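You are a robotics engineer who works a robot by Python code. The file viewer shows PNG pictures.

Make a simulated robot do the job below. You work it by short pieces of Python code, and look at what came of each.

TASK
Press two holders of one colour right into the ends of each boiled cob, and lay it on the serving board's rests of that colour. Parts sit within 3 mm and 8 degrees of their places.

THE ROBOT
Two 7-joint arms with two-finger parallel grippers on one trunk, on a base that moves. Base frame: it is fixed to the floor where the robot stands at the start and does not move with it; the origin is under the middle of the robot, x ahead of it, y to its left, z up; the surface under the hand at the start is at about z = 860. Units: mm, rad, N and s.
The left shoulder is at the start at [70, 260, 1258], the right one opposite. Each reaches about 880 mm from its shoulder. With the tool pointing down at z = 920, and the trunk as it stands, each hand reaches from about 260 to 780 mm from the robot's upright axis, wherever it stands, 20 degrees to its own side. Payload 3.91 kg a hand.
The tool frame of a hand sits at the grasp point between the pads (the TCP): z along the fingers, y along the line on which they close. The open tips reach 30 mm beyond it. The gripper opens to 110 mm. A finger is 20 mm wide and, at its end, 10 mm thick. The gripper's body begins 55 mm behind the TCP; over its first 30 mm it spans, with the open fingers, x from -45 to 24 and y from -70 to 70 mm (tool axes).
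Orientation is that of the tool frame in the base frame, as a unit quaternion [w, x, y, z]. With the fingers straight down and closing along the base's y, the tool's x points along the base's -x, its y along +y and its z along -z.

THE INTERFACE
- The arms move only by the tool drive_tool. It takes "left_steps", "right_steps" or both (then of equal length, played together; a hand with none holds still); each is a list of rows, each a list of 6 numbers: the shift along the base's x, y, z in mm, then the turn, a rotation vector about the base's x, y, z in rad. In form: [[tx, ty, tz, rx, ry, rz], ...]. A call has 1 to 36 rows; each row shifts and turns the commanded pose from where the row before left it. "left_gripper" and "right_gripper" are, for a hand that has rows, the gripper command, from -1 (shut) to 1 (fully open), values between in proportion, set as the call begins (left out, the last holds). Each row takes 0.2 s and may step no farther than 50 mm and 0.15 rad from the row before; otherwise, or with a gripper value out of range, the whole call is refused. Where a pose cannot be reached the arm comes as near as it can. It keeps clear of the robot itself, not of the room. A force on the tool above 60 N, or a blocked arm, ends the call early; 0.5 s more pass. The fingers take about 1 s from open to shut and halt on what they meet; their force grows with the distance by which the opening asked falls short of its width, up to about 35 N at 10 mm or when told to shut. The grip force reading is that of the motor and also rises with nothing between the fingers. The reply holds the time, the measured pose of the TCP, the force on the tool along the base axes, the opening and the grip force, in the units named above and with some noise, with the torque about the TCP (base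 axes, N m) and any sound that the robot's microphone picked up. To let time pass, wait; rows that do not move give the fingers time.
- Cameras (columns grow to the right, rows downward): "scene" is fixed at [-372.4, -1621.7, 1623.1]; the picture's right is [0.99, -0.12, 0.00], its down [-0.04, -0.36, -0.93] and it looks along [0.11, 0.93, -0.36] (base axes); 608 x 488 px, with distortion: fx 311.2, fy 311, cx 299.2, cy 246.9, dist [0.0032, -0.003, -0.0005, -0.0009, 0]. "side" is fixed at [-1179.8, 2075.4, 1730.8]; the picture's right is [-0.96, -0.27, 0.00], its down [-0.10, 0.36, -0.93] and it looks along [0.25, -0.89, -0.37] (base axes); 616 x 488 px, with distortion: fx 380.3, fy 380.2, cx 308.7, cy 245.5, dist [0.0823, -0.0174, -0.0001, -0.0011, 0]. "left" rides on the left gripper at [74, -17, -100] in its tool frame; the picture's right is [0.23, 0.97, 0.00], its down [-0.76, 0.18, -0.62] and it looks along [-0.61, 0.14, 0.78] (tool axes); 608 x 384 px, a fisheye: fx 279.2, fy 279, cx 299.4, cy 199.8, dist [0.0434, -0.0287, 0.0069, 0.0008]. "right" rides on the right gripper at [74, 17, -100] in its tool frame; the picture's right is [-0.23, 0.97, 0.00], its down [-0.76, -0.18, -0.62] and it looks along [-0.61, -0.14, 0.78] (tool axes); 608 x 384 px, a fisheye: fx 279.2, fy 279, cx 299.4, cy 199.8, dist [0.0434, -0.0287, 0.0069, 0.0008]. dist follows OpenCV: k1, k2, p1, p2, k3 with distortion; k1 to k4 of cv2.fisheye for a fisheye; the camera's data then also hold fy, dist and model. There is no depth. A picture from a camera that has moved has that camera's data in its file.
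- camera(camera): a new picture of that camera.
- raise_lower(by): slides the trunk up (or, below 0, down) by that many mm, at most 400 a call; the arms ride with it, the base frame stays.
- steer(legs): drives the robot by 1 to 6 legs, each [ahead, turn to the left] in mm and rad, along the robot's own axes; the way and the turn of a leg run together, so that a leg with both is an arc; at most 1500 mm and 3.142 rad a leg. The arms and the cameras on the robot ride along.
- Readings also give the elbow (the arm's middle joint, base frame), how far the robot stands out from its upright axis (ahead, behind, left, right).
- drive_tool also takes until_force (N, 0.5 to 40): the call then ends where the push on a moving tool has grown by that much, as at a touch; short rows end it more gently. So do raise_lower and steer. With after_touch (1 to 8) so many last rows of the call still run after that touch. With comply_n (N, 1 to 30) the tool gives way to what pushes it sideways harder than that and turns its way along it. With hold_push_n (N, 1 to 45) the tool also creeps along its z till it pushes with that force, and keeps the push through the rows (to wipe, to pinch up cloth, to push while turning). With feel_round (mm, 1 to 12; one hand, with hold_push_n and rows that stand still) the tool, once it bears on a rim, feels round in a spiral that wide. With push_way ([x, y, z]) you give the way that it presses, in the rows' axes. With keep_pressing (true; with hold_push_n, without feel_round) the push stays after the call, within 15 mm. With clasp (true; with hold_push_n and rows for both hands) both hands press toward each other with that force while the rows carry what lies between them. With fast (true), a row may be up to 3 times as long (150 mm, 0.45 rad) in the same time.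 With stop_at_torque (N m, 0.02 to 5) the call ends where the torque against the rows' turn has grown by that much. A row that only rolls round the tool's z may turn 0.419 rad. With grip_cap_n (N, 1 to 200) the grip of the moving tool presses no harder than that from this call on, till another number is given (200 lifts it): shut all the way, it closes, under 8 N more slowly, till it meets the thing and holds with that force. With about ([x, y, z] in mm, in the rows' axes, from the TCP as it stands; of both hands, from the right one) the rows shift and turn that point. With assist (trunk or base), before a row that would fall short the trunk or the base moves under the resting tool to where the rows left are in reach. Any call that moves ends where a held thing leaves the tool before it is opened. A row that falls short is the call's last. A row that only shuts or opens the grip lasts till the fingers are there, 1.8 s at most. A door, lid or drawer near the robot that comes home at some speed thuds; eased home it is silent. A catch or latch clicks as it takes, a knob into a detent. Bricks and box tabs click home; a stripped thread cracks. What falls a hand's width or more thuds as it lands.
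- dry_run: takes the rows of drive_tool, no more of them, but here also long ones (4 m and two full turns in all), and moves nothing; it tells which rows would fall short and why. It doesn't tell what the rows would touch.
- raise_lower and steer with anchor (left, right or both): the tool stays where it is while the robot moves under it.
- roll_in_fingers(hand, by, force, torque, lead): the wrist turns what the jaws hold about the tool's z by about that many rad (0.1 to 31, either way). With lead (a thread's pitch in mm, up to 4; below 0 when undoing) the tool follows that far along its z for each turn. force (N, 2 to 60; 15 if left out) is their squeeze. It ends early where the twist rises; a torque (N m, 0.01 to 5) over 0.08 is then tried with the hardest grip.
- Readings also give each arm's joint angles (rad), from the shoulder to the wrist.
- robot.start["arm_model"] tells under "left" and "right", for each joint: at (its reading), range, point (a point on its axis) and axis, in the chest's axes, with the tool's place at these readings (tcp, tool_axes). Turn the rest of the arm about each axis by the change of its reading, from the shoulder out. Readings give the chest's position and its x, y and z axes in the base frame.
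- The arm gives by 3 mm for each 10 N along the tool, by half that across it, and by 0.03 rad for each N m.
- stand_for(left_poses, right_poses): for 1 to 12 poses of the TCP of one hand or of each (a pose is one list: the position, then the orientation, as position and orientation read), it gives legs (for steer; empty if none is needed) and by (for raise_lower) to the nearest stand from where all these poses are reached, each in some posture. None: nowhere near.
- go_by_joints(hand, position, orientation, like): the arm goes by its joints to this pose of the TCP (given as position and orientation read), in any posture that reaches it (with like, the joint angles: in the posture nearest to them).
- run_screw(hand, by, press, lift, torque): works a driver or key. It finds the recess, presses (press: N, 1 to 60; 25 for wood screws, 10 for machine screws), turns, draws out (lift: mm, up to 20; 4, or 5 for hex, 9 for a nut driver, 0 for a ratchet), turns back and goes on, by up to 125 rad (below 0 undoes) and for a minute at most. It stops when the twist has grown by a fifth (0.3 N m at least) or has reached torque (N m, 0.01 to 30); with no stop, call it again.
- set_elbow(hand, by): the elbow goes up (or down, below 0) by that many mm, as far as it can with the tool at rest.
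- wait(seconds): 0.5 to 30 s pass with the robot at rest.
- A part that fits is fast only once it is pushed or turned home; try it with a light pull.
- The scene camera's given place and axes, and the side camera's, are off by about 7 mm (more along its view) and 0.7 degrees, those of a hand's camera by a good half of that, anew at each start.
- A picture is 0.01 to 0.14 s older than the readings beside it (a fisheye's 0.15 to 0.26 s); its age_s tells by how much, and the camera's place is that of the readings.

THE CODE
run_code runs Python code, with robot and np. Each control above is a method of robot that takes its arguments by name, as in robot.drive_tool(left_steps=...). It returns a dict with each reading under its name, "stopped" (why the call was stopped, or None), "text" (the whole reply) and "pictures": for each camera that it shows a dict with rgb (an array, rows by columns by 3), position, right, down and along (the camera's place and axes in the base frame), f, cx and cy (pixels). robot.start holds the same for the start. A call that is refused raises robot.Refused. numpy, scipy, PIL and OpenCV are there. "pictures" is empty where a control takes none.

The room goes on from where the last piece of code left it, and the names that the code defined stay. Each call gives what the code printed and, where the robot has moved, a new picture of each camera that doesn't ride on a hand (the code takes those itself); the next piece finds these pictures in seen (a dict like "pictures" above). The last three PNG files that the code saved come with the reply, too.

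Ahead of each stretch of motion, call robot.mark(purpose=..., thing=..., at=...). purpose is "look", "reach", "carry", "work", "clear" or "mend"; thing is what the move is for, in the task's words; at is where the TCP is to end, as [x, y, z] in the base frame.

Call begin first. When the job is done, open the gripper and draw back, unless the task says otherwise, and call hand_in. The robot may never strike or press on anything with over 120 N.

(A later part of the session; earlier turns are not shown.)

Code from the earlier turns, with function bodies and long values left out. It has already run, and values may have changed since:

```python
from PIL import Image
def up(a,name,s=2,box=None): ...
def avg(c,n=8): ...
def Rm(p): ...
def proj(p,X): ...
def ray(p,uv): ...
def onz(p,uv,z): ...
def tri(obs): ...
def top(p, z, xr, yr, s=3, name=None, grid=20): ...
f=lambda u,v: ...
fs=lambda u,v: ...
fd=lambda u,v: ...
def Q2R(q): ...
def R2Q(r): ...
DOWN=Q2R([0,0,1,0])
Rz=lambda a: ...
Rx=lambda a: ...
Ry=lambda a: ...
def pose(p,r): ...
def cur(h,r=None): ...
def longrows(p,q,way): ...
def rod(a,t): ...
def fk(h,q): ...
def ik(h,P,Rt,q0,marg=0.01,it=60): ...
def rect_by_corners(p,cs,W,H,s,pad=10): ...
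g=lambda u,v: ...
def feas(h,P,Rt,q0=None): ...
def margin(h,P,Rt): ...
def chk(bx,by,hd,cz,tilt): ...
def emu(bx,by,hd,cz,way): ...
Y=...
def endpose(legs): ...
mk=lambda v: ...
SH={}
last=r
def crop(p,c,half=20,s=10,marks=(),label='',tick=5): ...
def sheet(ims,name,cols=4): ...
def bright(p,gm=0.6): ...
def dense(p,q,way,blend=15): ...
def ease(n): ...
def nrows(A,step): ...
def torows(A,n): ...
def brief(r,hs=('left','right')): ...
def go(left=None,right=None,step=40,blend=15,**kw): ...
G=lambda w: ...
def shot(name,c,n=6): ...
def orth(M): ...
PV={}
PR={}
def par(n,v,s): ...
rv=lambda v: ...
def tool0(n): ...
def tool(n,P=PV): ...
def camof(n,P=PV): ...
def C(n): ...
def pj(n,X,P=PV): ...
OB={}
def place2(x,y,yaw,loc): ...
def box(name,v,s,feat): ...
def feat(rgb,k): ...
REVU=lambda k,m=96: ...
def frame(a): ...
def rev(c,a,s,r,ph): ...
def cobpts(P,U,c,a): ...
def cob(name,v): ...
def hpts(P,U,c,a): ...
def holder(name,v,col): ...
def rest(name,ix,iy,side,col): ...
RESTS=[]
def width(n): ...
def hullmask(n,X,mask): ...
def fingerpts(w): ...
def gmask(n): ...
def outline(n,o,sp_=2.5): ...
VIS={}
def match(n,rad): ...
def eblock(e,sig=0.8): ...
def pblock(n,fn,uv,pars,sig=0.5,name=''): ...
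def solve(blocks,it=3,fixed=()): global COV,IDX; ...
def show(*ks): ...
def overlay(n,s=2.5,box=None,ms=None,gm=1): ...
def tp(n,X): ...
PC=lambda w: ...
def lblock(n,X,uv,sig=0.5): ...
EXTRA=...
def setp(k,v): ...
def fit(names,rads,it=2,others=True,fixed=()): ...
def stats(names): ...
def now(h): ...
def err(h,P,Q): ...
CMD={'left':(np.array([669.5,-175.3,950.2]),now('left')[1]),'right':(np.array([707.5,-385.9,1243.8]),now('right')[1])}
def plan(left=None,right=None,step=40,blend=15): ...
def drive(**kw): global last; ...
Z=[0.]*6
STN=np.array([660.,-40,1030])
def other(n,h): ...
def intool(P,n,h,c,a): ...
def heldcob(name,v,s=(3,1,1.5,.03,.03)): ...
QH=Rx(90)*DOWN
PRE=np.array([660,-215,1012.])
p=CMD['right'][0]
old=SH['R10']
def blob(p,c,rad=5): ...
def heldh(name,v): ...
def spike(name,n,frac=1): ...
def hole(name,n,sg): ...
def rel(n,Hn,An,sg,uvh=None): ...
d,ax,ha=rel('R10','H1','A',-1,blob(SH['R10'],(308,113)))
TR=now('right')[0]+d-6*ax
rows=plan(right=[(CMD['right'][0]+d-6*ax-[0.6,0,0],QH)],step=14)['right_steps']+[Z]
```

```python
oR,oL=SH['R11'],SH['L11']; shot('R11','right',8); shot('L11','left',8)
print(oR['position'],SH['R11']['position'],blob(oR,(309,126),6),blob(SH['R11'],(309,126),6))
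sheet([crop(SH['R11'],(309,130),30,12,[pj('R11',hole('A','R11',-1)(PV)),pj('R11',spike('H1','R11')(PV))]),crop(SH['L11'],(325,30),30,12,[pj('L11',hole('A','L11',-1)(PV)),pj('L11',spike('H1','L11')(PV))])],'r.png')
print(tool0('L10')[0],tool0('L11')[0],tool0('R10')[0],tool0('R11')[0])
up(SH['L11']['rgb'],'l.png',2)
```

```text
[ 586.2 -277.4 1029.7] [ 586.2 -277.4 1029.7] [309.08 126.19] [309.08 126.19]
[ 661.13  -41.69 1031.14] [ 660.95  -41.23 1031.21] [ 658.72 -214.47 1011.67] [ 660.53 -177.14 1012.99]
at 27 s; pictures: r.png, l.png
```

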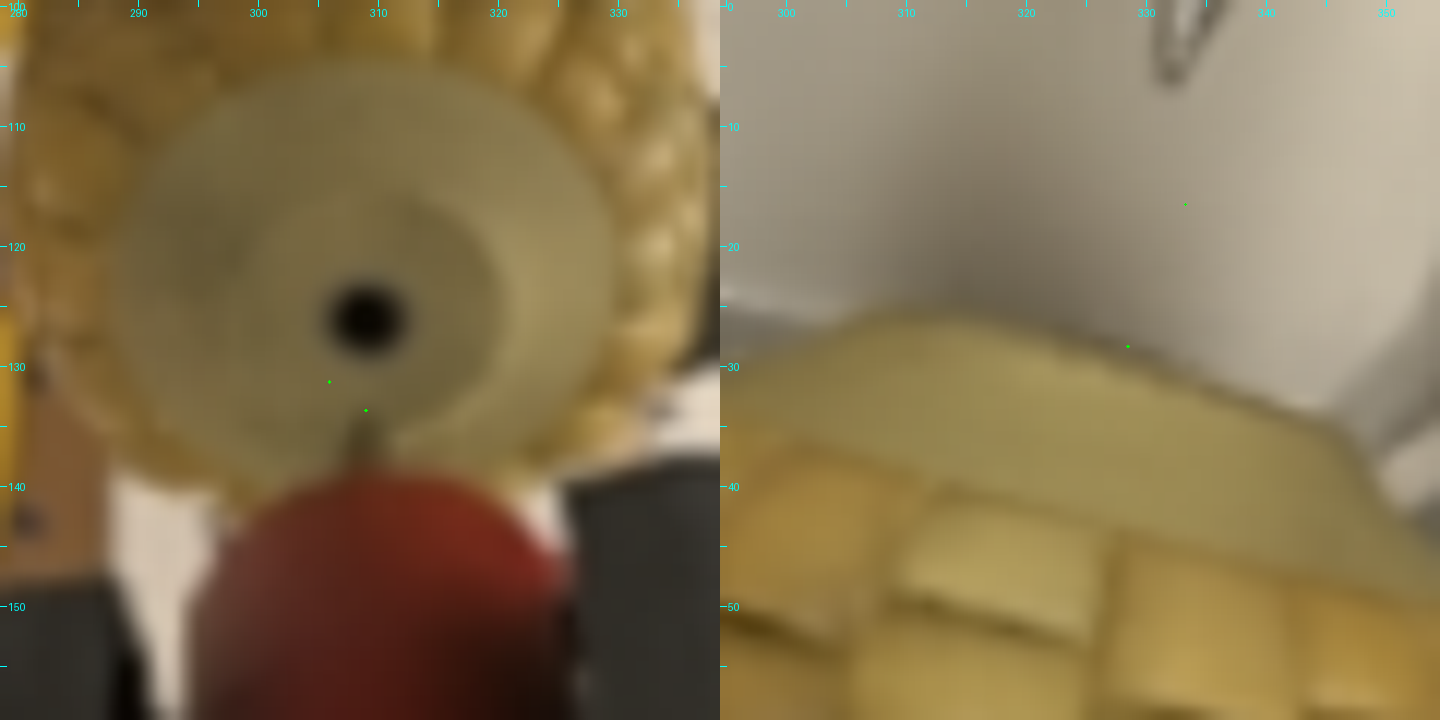

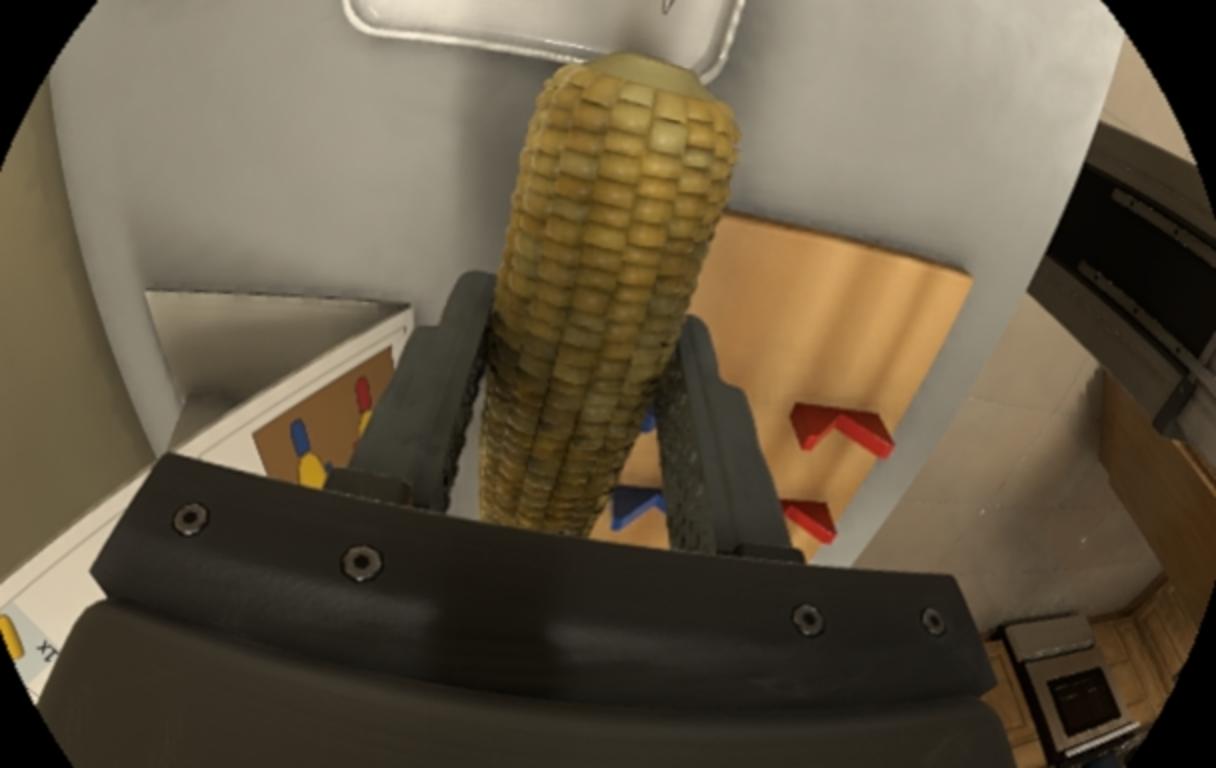

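```python
def settle(s=0.5):
    global last
    last=robot.wait(seconds=s); brief(last)
settle()
shot('R11','right',8); shot('L11','left',8)
print(blob(SH['R11'],(309,128),6))
sheet([crop(SH['R11'],(309,130),30,12,[pj('R11',hole('A','R11',-1)(PV)),pj('R11',spike('H1','R11')(PV))]),crop(SH['L11'],(325,30),30,12,[pj('L11',hole('A','L11',-1)(PV)),pj('L11',spike('H1','L11')(PV))])],'r.png')
print(tool0('L10')[0],tool0('L11')[0],tool0('R10')[0],tool0('R11')[0])
```

```text
t 27.8 stopped None chest z 1342.3 {'left_mean force': [-0.3, -0.15, -2.1], 'right_mean force': [-0.12, 0.11, 0.06]}
  left [659.8, -40.9, 1029.8] [-0.001, 0.709, -0.705, -0.001] F [0.7, 0.1, -2.6] T [-0.07, 0.01, 0.01] w 42.0 g 34.3 q [ 1.91 -0.01 -2.23  1.98 -0.84  0.07 -1.29]
  right [659.8, -178.0, 1012.6] [0.003, -0.001, 0.707, 0.707] F [-0.3, 0.1, -0.4] T [-0.01, 0.0, -0.01] w 17.1 g 35.0 q [ 0.71  0.83 -1.45  1.84 -0.04  0.52  2.34]
[308.3  130.75]
[ 661.13  -41.69 1031.14] [ 660.94  -41.32 1031.22] [ 658.72 -214.47 1011.67] [ 660.44 -177.56 1012.94]
at 28 s; pictures: scene, side, r.png
```

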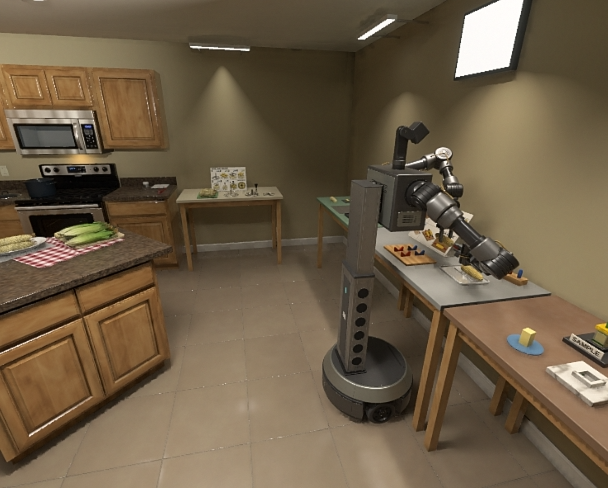

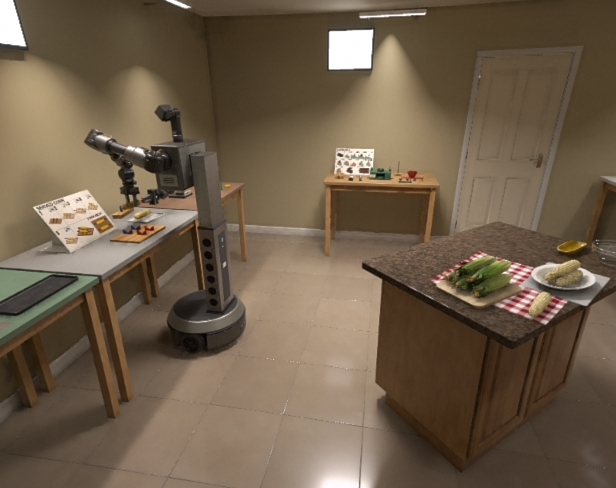

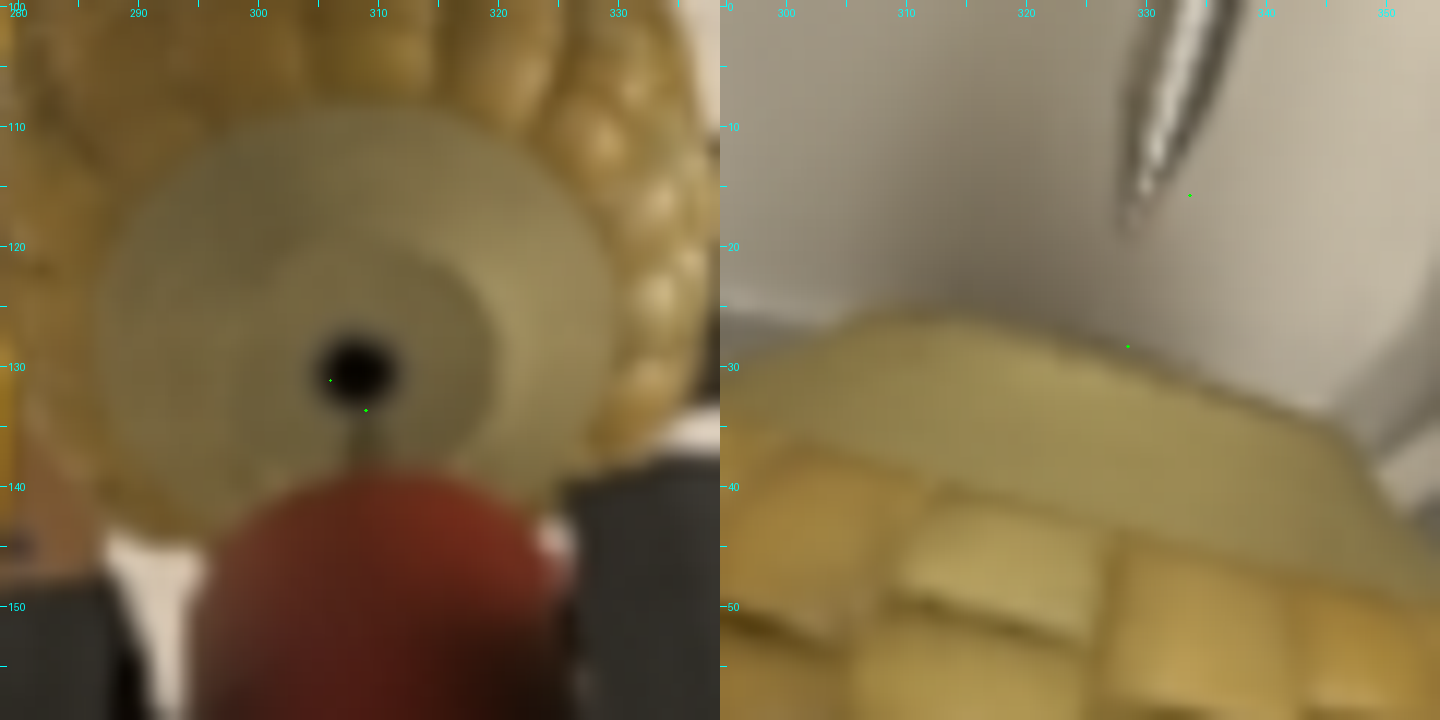

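```python
PR['s_R10'][1][:3]=[1.5,1.5,.7]
VIS['R11']=['H1','board']+RESTS; VIS['L11']=['A','board']+RESTS; VIS['R10']=['H1','board']+RESTS
tool('R11');tool('L11')
EXTRA.append(pblock('R11',hole('A','R11',-1),(308.25,130.55),['A','cobshape','ends','s_L11'],0.2,'hole'))
EXTRA.append(pblock('L11',spike('H1','L11'),(328.7,19.5),['H1','spike','s_R11'],0.4,'tip'))
fit(['R10','R11','L11'],[3,2]); show('A','H1','spike','s_R11','s_L11','s_R10'); d,ax,ha=rel('R11','H1','A',-1,(308.25,130.55))
def gap0(): return np.array(last['right_position'])-np.array(last['left_position'])
g0=gap0(); print(g0)
robot.mark(purpose='work',thing='red holder into the cob',at=(now('right')[0]+[0,28,0]).tolist())
r=drive(right_steps=[[-0.3,2,-0.4,0,0,0]]+[[0,4,0,0,0,0]]*8,until_force=14)
settle(); print('travel',gap0()-g0)
shot('R12','right'); shot('L12','left')
sheet([crop(SH['R12'],(309,150),70,5),crop(SH['L12'],(315,70),70,5)],'r.png')
```

```text
A [-13.46, 0.195, 19.042, -0.002, -0.002] +- [0.281, 0.089, 0.404, 0.001, 0.004]
H1 [-0.874, 0.136, 38.806, 0.008, 0.003] +- [0.439, 0.148, 1.034, 0.014, 0.004]
spike [23.825] +- [0.999]
s_R11 [0.11, 0.507, -0.422, 0.001, 0.001, 0.0] +- [0.27, 0.348, 0.329, 0.001, 0.001, 0.001]
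s_L11 [-0.195, -0.122, 0.519, -0.001, -0.001, -0.001] +- [0.249, 0.272, 0.265, 0.001, 0.001, 0.001]
s_R10 [-0.216, 1.152, -0.184, 0.001, 0.0, -0.0] +- [0.395, 0.677, 0.42, 0.001, 0.001, 0.001]
hole by model [ 660.67 -110.68 1012.51] by ray [ 660.73 -110.68 1012.62]
tip->hole [-0.66  3.75 -0.21] cob axis [-0.002, 1.0, 0.002] holder axis [-0.005, 1.0, 0.004] hole in tool [-0.03 -0.   66.38]
[   0.  -137.1  -17.2]
t 30.3 stopped stopped in row 9 (right hand): the force on the tool changed by as much as was asked; the commanded pose now lies on the row's line, as far along as the tool got chest z 1342.3 {"right joints allow a turn about the tool's z of": [0.698, -5.585], 'stopped in row 9 (right hand)': "the force on the tool changed by as much as was asked; the commanded pose now lies on the row's line, as far along as the tool got"}
  left [661.4, -36.2, 1028.5] [-0.006, 0.71, -0.704, -0.006] F [-0.5, 0.9, -1.8] T [-0.03, 0.0, -0.05] w 42.0 g 34.3 q [ 1.91 -0.01 -2.24  1.98 -0.85  0.08 -1.29]
  right [660.0, -151.3, 1011.4] [0.003, 0.0, 0.706, 0.708] F [0.0, 0.3, 0.8] T [0.03, -0.01, 0.01] w 17.1 g 35.6 q [ 0.71  0.77 -1.44  1.83 -0.05  0.47  2.33]
  rebased right [ 660.87 -151.1  1010.63] rows would give [ 661.58 -145.26 1011.92]
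t 30.9 stopped None chest z 1342.3 {'left_mean force': [-0.32, -0.26, -2.49], 'right_mean force': [0.99, 0.27, -0.37]}
  left [661.4, -36.2, 1028.5] [-0.006, 0.71, -0.704, -0.006] F [-0.2, 0.0, -1.9] T [-0.02, 0.03, -0.08] w 42.0 g 34.4 q [ 1.91 -0.01 -2.24  1.98 -0.85  0.08 -1.29]
  right [660.0, -151.4, 1011.4] [0.003, 0.0, 0.706, 0.708] F [1.0, 0.2, 0.3] T [0.06, -0.03, -0.03] w 17.1 g 35.2 q [ 0.71  0.77 -1.44  1.83 -0.05  0.47  2.33]
travel [-1.4 21.9  0.1]
at 31 s; pictures: scene, side, r.png
```

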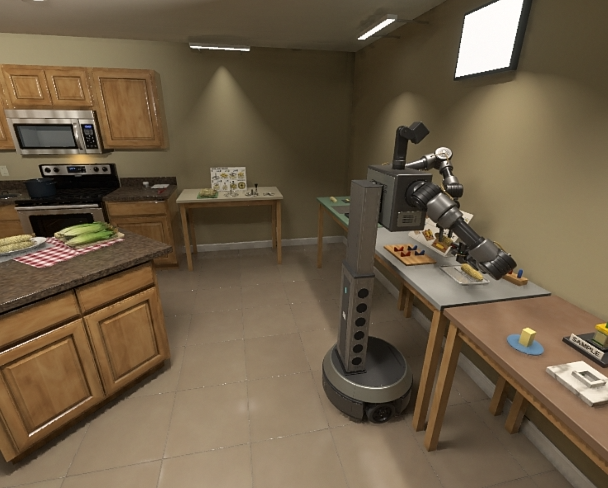

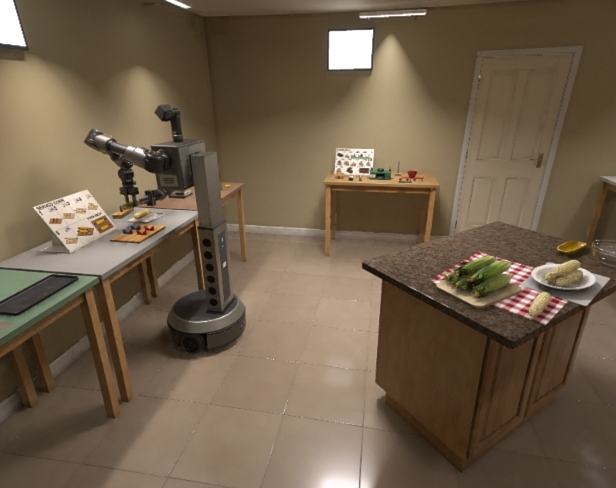

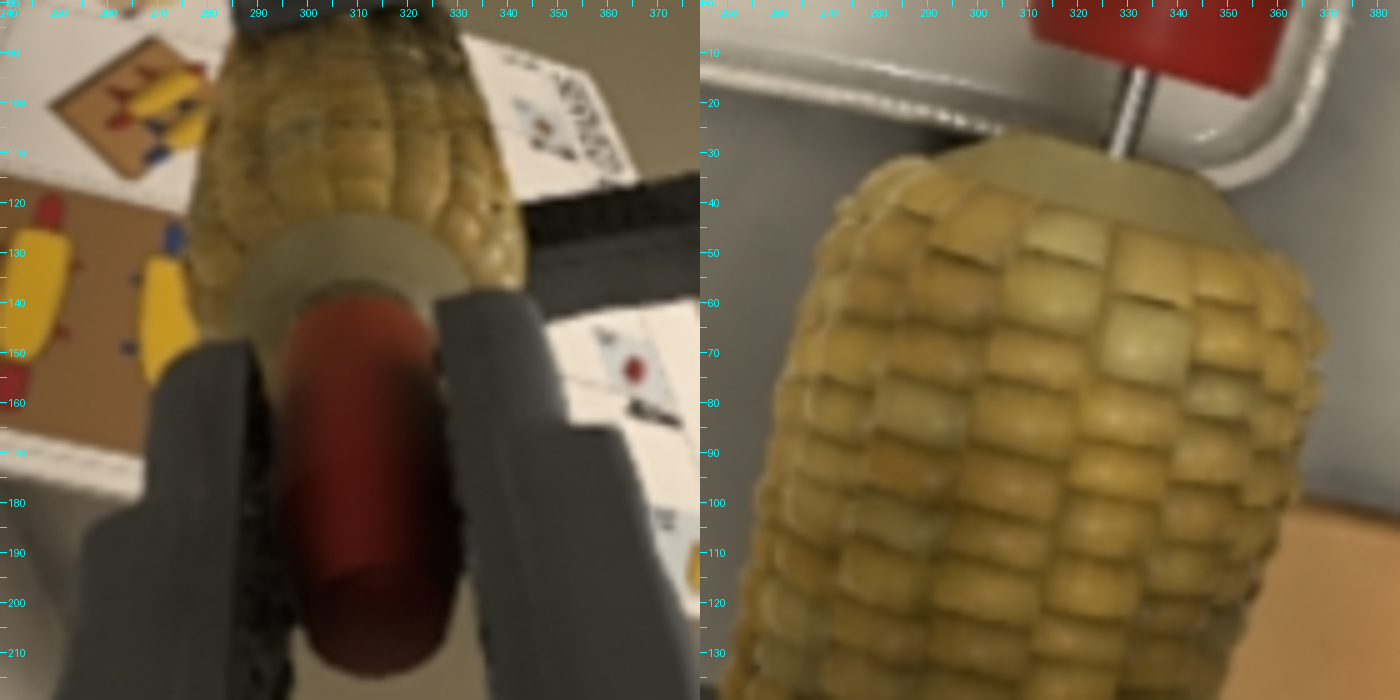

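```python
CMD['left']=now('left')
r=drive(right_steps=[[0.1,3,-0.1,0,0,0]]*9,until_force=30); print(r['text'])
settle(); print('travel',gap0()-g0)
shot('R13','right'); shot('L13','left')
sheet([crop(SH['R13'],(309,150),70,5),crop(SH['L13'],(315,70),70,5)],'r.png')
```

```text
t 33.1 stopped None chest z 1342.3 {"right joints allow a turn about the tool's z of": [0.698, -5.585], 'heard': 'snap'}
  left [663.2, -26.1, 1028.5] [-0.013, 0.712, -0.702, -0.013] F [0.5, 24.8, -1.4] T [0.16, 0.02, -0.05] w 42.0 g 34.8 q [ 1.91 -0.   -2.25  1.98 -0.86  0.08 -1.29]
  right [662.1, -135.7, 1006.9] [0.002, -0.001, 0.706, 0.708] F [-0.1, -23.7, -1.0] T [0.28, -0.06, 0.1] w 17.1 g 34.7 q [ 0.7   0.73 -1.44  1.81 -0.06  0.45  2.33]
t: 33.1
left_position: [663.2, -26.1, 1028.5]
left_orientation: [-0.013, 0.712, -0.702, -0.013]
left_ft_force: [0.5, 24.8, -1.4]
left_torque: [0.16, 0.02, -0.05]
left_grip_width: 42.0
left_grasp_force: 34.8
left_joint angles: [1.913, -0.005, -2.25, 1.984, -0.86, 0.077, -1.292]
left_elbow: [662.4, 140.1, 1452.3]
right_position: [662.1, -135.7, 1006.9]
right_orientation: [0.002, -0.001, 0.706, 0.708]
right_ft_force: [-0.1, -23.7, -1.0]
right_torque: [0.28, -0.06, 0.1]
right_grip_width: 17.1
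right_grasp_force: 34.7
right_joint angles: [0.705, 0.726, -1.438, 1.813, -0.059, 0.447, 2.33]
right_elbow: [540.1, -592.4, 1114.8]
right joints allow a turn about the tool's z of: [0.698, -5.585]
trunk travel left (down, up): [-853.0, 87.0]
robot x, y, heading: [243.1, -115.3, 0.053]
stands out: [502.0, 284.0, 329.0, 560.0]
chest position: [243.1, -118.2, 1342.3]
chest axes: [[0.9983, 0.0575, -0.0003], [-0.0575, 0.9983, 0.0001], [0.0003, -0.0001, 1.0]]
heard: snap
t 33.7 stopped None chest z 1342.3 {'left_mean force': [0.93, 24.39, -1.62], 'right_mean force': [-1.24, -24.24, -0.67]}
  left [663.3, -26.2, 1028.6] [-0.013, 0.712, -0.702, -0.013] F [0.4, 24.5, -2.3] T [0.2, -0.01, -0.04] w 42.0 g 34.6 q [ 1.91 -0.   -2.25  1.98 -0.86  0.08 -1.29]
  right [662.1, -135.7, 1007.1] [0.002, -0.001, 0.706, 0.708] F [-0.6, -24.0, -0.2] T [0.31, 0.03, 0.14] w 17.1 g 34.3 q [ 0.7   0.73 -1.44  1.81 -0.06  0.45  2.33]
travel [-1.2 27.6 -4.3]
at 34 s; pictures: scene, side, r.png
```

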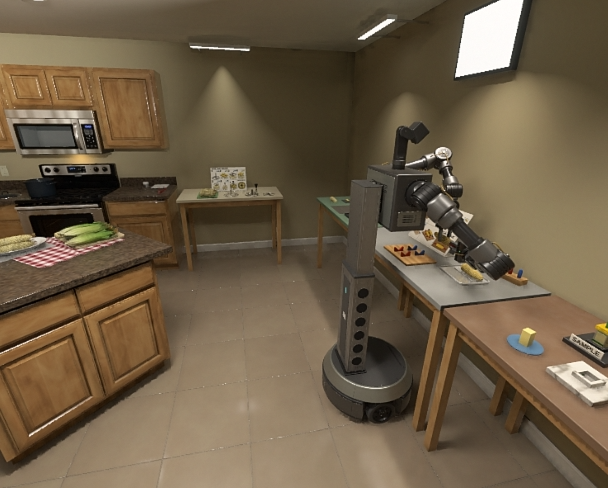

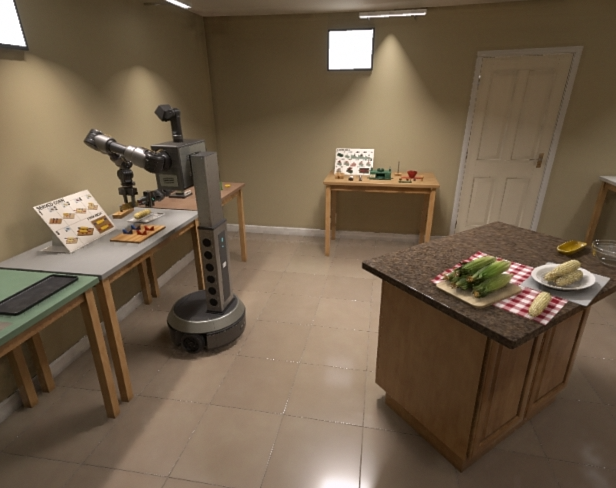

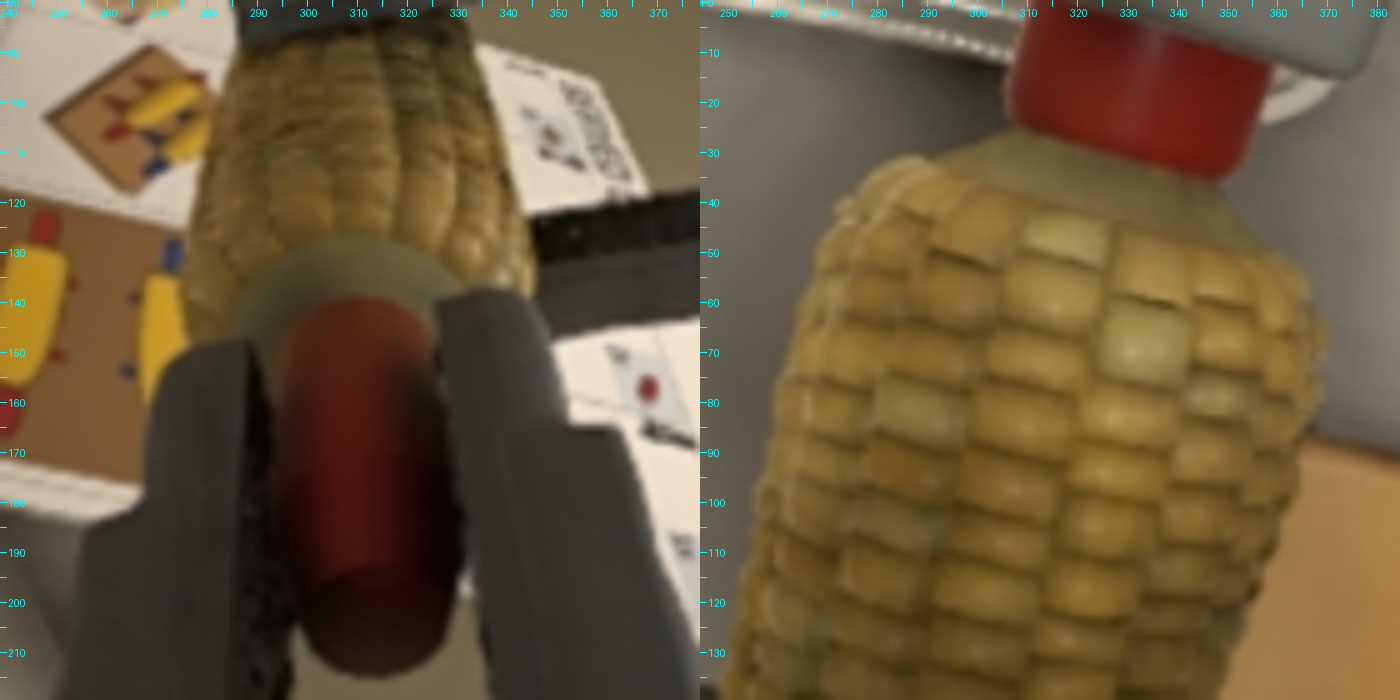

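```python
robot.mark(purpose='work',thing='red holder, light pull to check',at=(now('right')[0]+[0,-12,0]).tolist())
r=drive(right_steps=[[-0.3,-7,0.2,0,0,0]]*3+[[0,-3,0,0,0,0],[0,-2,0,0,0,0]]+[Z]*3); print('travel',gap0()-g0)
shot('R14','right'); shot('L14','left')
sheet([crop(SH['R14'],(309,150),70,5),crop(SH['L14'],(315,70),70,5)],'r.png')
```

```text
t 35.3 stopped None chest z 1342.3 {'left_mean force': [0.33, -7.11, -2.0], 'right_mean force': [-0.46, 7.63, -0.05], "right joints allow a turn about the tool's z of": [0.698, -5.585]}
  left [662.2, -38.8, 1028.9] [-0.003, 0.711, -0.703, -0.002] F [0.3, -7.9, -1.9] T [-0.14, 0.03, 0.03] w 42.0 g 33.9 q [ 1.91 -0.01 -2.24  1.98 -0.84  0.07 -1.29]
  right [662.4, -147.4, 1012.8] [0.001, -0.002, 0.707, 0.708] F [-0.8, 7.4, -0.3] T [0.0, -0.01, 0.05] w 17.2 g 35.3 q [ 0.7   0.76 -1.43  1.83 -0.07  0.46  2.33]
travel [ 0.2 28.5  1.1]
at 35 s; pictures: scene, side, r.png
```

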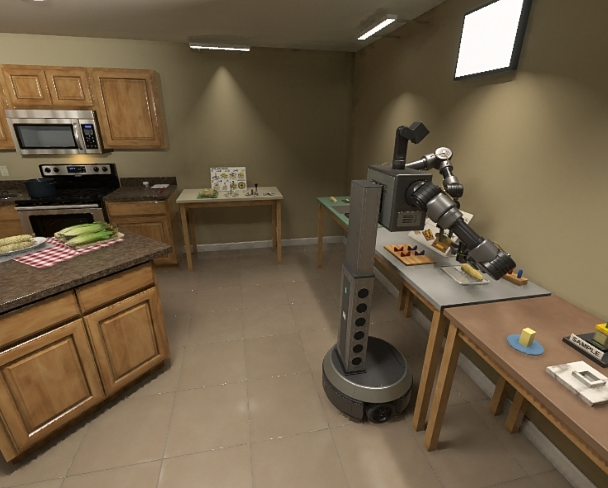

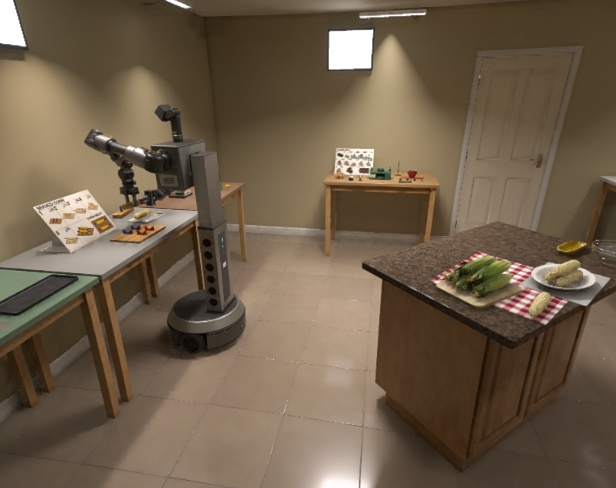

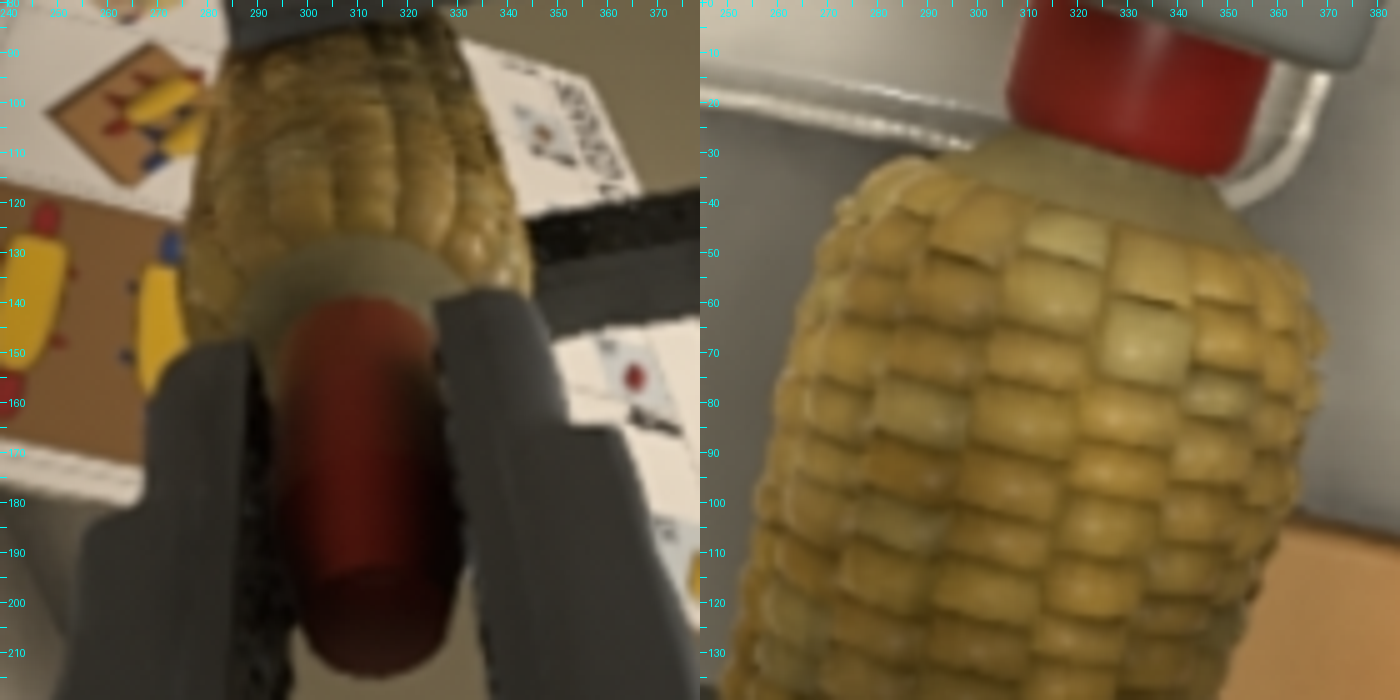

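```python
robot.mark(purpose='clear',thing='red holder',at=(now('right')[0]+[0,-60,0]).tolist())
drive(right_steps=[Z],right_gripper=G(36))
assert last['right_grip_width']>30
print(CMD['left'][0],now('left')[0],CMD['right'][0],now('right')[0])
def fetch(hk,turn=True,col='red'):
    h=PV[hk][:2]+30*PV[hk][2:]; p=CMD['right'][0]; TR=[h[0]-1,h[1]-1,980]
    robot.mark(purpose='reach',thing=col+' holder',at=[float(h[0]),float(h[1]),930.])
    rr=plan(right=[(p+[0,-75,0],QH),([(p[0]+h[0])/2,min(h[1],-240),1025],Rx(42)*DOWN),([h[0]-6,h[1]-1,1003],Y(0)),(TR,Y(0))],step=38,blend=12)['right_steps']
    lr=[Z]*3+plan(left=[(STN,Y(-180)),(STN,Y(-90))],step=42)['left_steps']
    n=max(len(rr),len(lr))
    if len(rr)<n:
        rr=torows(dense(*CMD['right'],[(p+[0,-75,0],QH),([(p[0]+h[0])/2,min(h[1],-240),1025],Rx(42)*DOWN),([h[0]-6,h[1]-1,1003],Y(0)),(TR,Y(0))],12),n)
    print(len(rr),len(lr),np.cumsum(np.array(rr)[:6,1]))
    return dict(right_steps=rr,left_steps=lr+[Z]*(n-len(lr))),TR
rows,TR=fetch('h3'); d=robot.dry_run(**rows); print(d['text'])
assert 'every row' in d['text']
drive(**rows); err('right',TR,Y(0)); err('left',STN,Y(-90))
shot('R15','right'); shot('L15','left'); VIS['R15']=['block','h2','h3','h4']; tool('R15'); PR['s_R15'][1][:3]=[1,1,3]; fit(['R15'],[5,3,2]); stats(['R15']); show('s_R15','h3','block')
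sheet([overlay('R15',2),Image.fromarray(SH['L15']['rgb']).resize((1216,768),Image.BICUBIC)],'r.png',1)
```

```text
t 37.4 stopped None chest z 1342.3 {'left_mean force': [0.11, -0.41, -2.14], 'right_mean force': [-0.23, 0.75, -0.16], "right joints allow a turn about the tool's z of": [0.698, -5.585]}
  left [662.3, -36.8, 1029.3] [-0.007, 0.711, -0.703, -0.007] F [0.0, -0.5, -2.4] T [-0.03, -0.02, 0.02] w 42.0 g 34.8 q [ 1.91 -0.01 -2.24  1.98 -0.85  0.08 -1.29]
  right [661.9, -146.0, 1011.7] [-0.001, -0.002, 0.706, 0.708] F [-0.3, -0.1, -0.5] T [-0.03, -0.02, -0.03] w 36.6 g 0.1 q [ 0.7   0.75 -1.43  1.83 -0.07  0.46  2.33]
[ 659.61  -36.58 1029.87] [ 660.96  -36.27 1031.01] [ 660.87 -150.1  1010.33] [ 661.36 -144.07 1012.56]
28 28 [ -8.65 -25.95 -47.54 -67.14 -76.91 -80.57]
every row is in reach
t 43.4 stopped None chest z 1342.0 {"left joints allow a turn about the tool's z of": [4.887, -1.222], "right joints allow a turn about the tool's z of": [1.047, -5.585]}
  left [661.7, -39.8, 1030.0] [-0.001, 0.707, 0.707, -0.001] F [-0.2, -0.2, -1.9] T [0.01, 0.02, 0.04] w 42.0 g 34.2 q [ 1.73  0.1  -1.97  1.96 -1.16  0.01  1.77]
  right [927.1, -264.2, 980.8] [-0.001, -0.001, 1.0, 0.0] F [-0.2, -0.1, -0.5] T [0.01, 0.01, 0.0] w 36.6 g 0.2 q [ 1.51  0.02 -2.07  0.56 -1.23  0.39  2.25]
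  right now [ 927.98 -263.82  980.68] err [ 1.18 -0.26  0.68] deg [0.03 0.09 0.11]
  left now [ 661.77  -39.4  1030.77] err [1.77 0.6  0.77] deg [-0.06  0.04  0.03]
R15 block 212 -0.00/0.12 h2 43 -0.12/0.26 h3 51 -0.08/0.35 h4 29 -0.04/0.25
s_R15 [-0.706, 0.578, 1.469, 0.0, 0.001, 0.001] +- [0.294, 0.277, 0.335, 0.001, 0.001, 0.001]
h3 [927.808, -262.599, -0.002, 0.002] +- [0.354, 0.287, 0.005, 0.005]
block [921.367, -238.155, 0.258, 59.057, 208.434, 29.673] +- [0.32, 0.266, 0.001, 0.129, 0.322, 0.152]
at 43 s; pictures: scene, side, r.png
```

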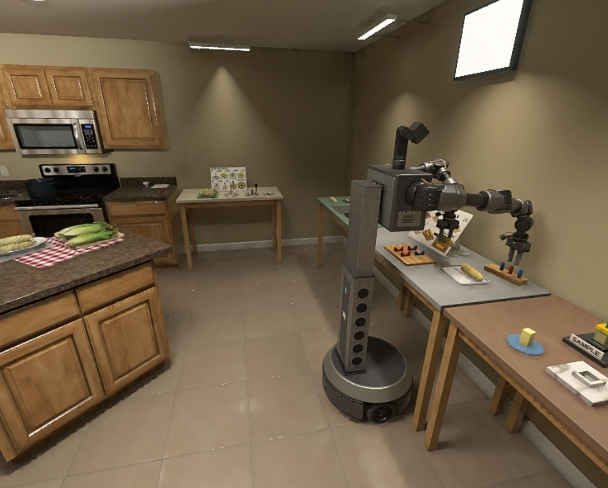

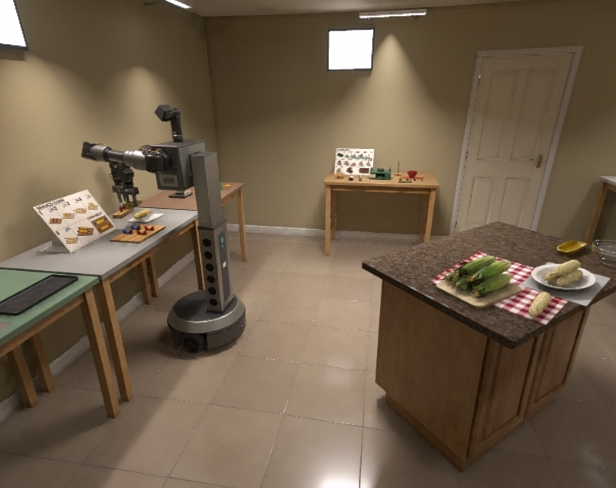

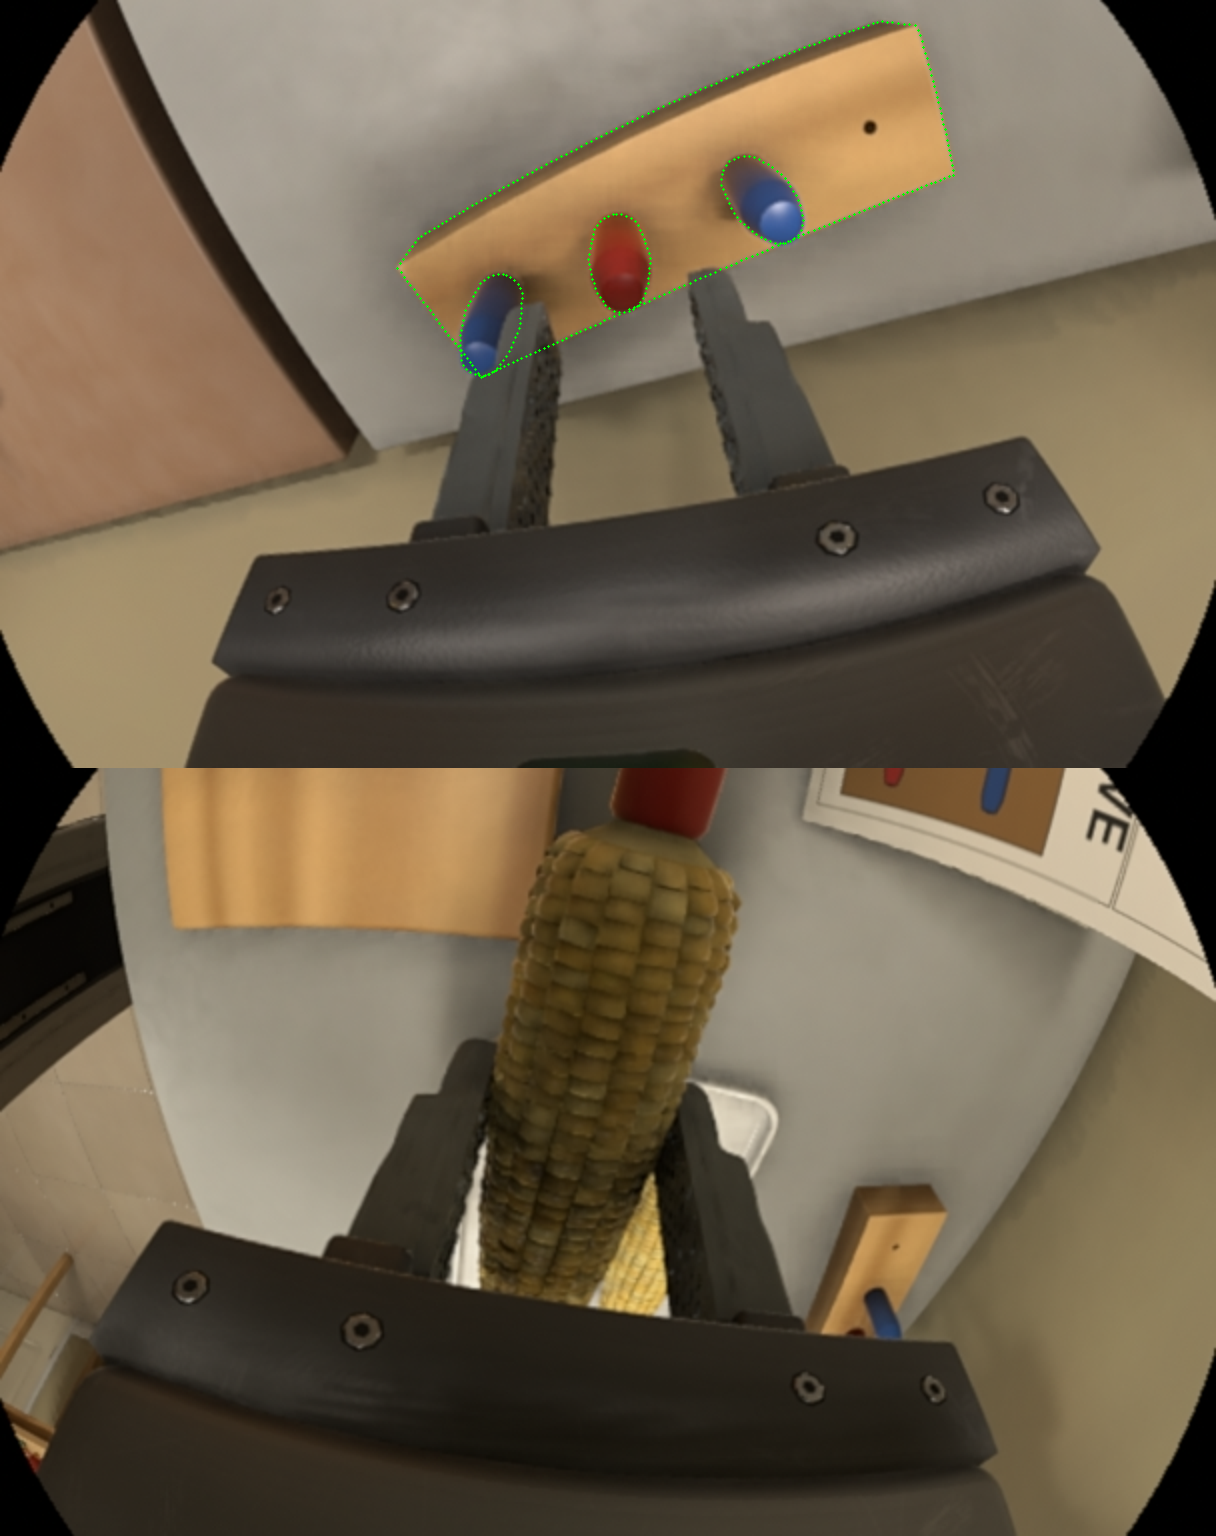

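```python
TR=[927.6,-263.2,930.3]
robot.mark(purpose='reach',thing='red holder',at=TR)
r=go(right=[(TR,Y(0))],step=16); err('right',TR,Y(0))
e=now('right')[0]-np.r_[PV['h3'][:2]+[0.6,0],930]; print(e)
assert np.abs(e).max()<3.5
drive(right_steps=[[0,float(-e[1]*0.8),0,0,0,0]],right_gripper=-1)
if last['right_grasp_force']<25: drive(right_steps=[Z]*3)
shot('R16','right'); sheet([crop(SH['R9'],(310,150),70,5),crop(SH['R16'],(310,150),70,5)],'a.png')
```

```text
t 44.9 stopped None chest z 1342.0 {"right joints allow a turn about the tool's z of": [0.698, -5.585]}
  left [661.8, -41.2, 1030.0] [-0.001, 0.707, 0.707, -0.001] F [-0.5, -0.9, -2.2] T [0.04, -0.03, 0.01] w 42.0 g 34.3 q [ 1.73  0.1  -1.97  1.96 -1.16  0.01  1.77]
  right [928.0, -264.8, 931.3] [-0.001, -0.001, 1.0, -0.001] F [-0.7, 0.1, -0.6] T [-0.02, -0.03, 0.01] w 36.6 g 0.0 q [ 1.4  -0.08 -2.28  0.35 -1.11  0.56  2.26]
  right now [ 929.33 -266.07  930.14] err [ 1.73 -2.87 -0.16] deg [-0.1   0.07  0.16]
[ 0.92 -3.47  0.14]
t 45.6 stopped None chest z 1342.5 {"right joints allow a turn about the tool's z of": [0.698, -5.585]}
  left [661.7, -41.0, 1030.0] [-0.001, 0.707, 0.707, -0.001] F [0.5, -0.2, -1.6] T [0.02, 0.01, 0.02] w 42.0 g 34.7 q [ 1.73  0.1  -1.97  1.96 -1.16  0.01  1.77]
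  right [927.7, -261.8, 929.7] [-0.001, -0.001, 1.0, -0.001] F [-0.4, 0.1, 1.3] T [-0.02, 0.02, -0.01] w 17.2 g 35.4 q [ 1.4  -0.08 -2.3   0.35 -1.1   0.58  2.27]
at 46 s; pictures: scene, side, a.png
```

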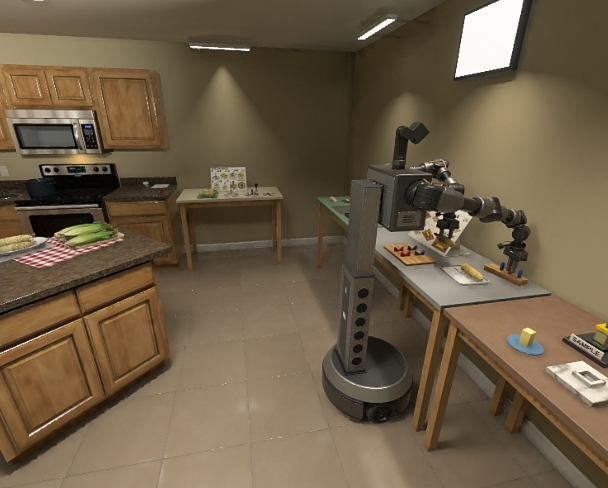

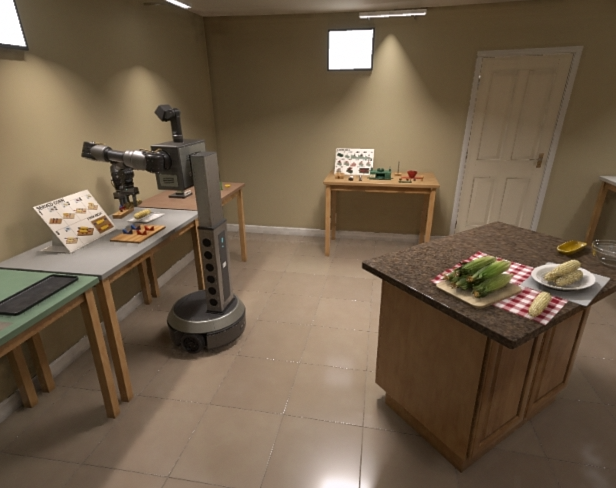

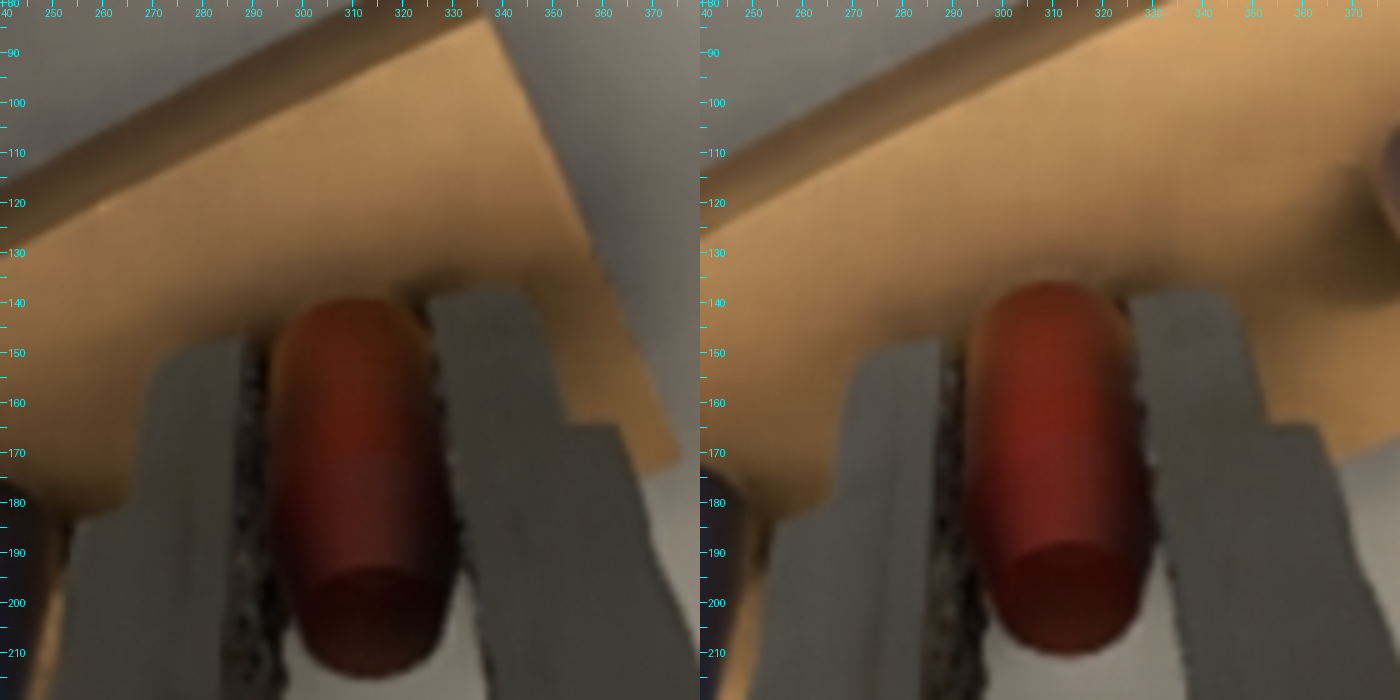

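```python
heldh('H3',[1.2,0,38.6,0,0]); VIS['R16']=['block','H3','h2','h4']; tool('R16'); PR['s_R16'][1][:3]=[1,1,1]
def link(Hn,hk,n):
    def res(P):
        o,T=tool(n,P); w=np.r_[P[hk][:2],P['tz'][0]+P['block'][5]]; a=T.T@np.array([0,0,-1.]); q=P[Hn]
        return np.r_[(T.T@(w-o)-q[:3])/[.5,1,.2],(q[3:]-a[:2])/0.012]
    EXTRA.append(dict(res=res,pars=[Hn,hk,'tz','block','s_'+n],name=n+':link',sig=1,rob=5))
link('H3','h3','R16'); link('H1','h1','R9')
fit(['R16'],[3,2]); show('H3','H1','spike')
shot('L16','left'); hw=hole('A','L16',1)(PV); print('tip hole',hw)
def pre(Hn,hw,gap): q=PV[Hn]; return hw-QH.apply(q[:3]+(PV['spike'][0]+gap)*np.array([q[3],q[4],1]))
PRE=pre('H3',hw,14); print(PRE)
def carry(PRE,col):
    robot.mark(purpose='carry',thing=col+' holder',at=PRE.tolist()); p=CMD['right'][0]
    go(right=[([p[0],p[1],990],CMD['right'][1]),([(p[0]+690)/2,PRE[1]-50,1018],Rx(48)*DOWN),(PRE+[8,-45,0],Rx(89)*DOWN),(PRE,QH)],step=38,blend=10); settle(); err('right',PRE,QH)
carry(PRE+[0.5,0,0],'red')
shot('R17','right',8); shot('L17','left',8)
up(SH['R17']['rgb'],'r.png',2); crop(SH['R17'],(309,125),30,14,[pj('R17',hole('A','R17',1)(PV)),pj('R17',spike('H3','R17')(PV))]).save('a.png')
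```

```text
H3 [0.571, 0.076, 39.968, -0.0, 0.0] +- [0.279, 0.238, 0.392, 0.006, 0.006]
H1 [-0.834, 0.132, 38.837, 0.004, 0.003] +- [0.232, 0.14, 0.385, 0.005, 0.003]
spike [23.813] +- [0.433]
tip hole [ 662.05 -135.79 1011.27]
[ 662.61 -213.57 1011.18]
t 49.5 stopped None chest z 1342.7 {"right joints allow a turn about the tool's z of": [0.698, -5.585]}
  left [661.6, -41.3, 1030.1] [0.0, 0.707, 0.707, 0.0] F [-0.8, 0.4, -2.2] T [-0.02, 0.02, 0.0] w 42.0 g 34.6 q [ 1.73  0.1  -1.97  1.96 -1.16  0.01  1.77]
  right [661.3, -215.4, 1011.5] [-0.001, 0.0, 0.708, 0.707] F [-0.6, 0.2, -0.2] T [0.01, 0.02, 0.02] w 17.2 g 35.6 q [ 0.59  0.88 -1.24  1.83 -0.2   0.6   2.29]
t 50.0 stopped None chest z 1342.7 {'left_mean force': [0.0, 0.08, -2.63], 'right_mean force': [0.12, 0.29, -0.27]}
  left [661.7, -41.1, 1030.0] [-0.001, 0.707, 0.707, -0.001] F [-0.1, -0.2, -2.3] T [0.04, 0.0, -0.01] w 42.0 g 34.2 q [ 1.73  0.1  -1.97  1.96 -1.16  0.01  1.77]
  right [661.5, -215.4, 1011.5] [-0.001, 0.0, 0.708, 0.706] F [-0.7, -0.4, -0.6] T [-0.03, 0.01, -0.01] w 17.2 g 35.2 q [ 0.59  0.88 -1.24  1.83 -0.21  0.6   2.29]
  right now [ 662.6  -214.31 1012.23] err [-0.51 -0.74  1.05] deg [-0.06  0.05  0.16]
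at 50 s; pictures: scene, side, r.png, a.png
```

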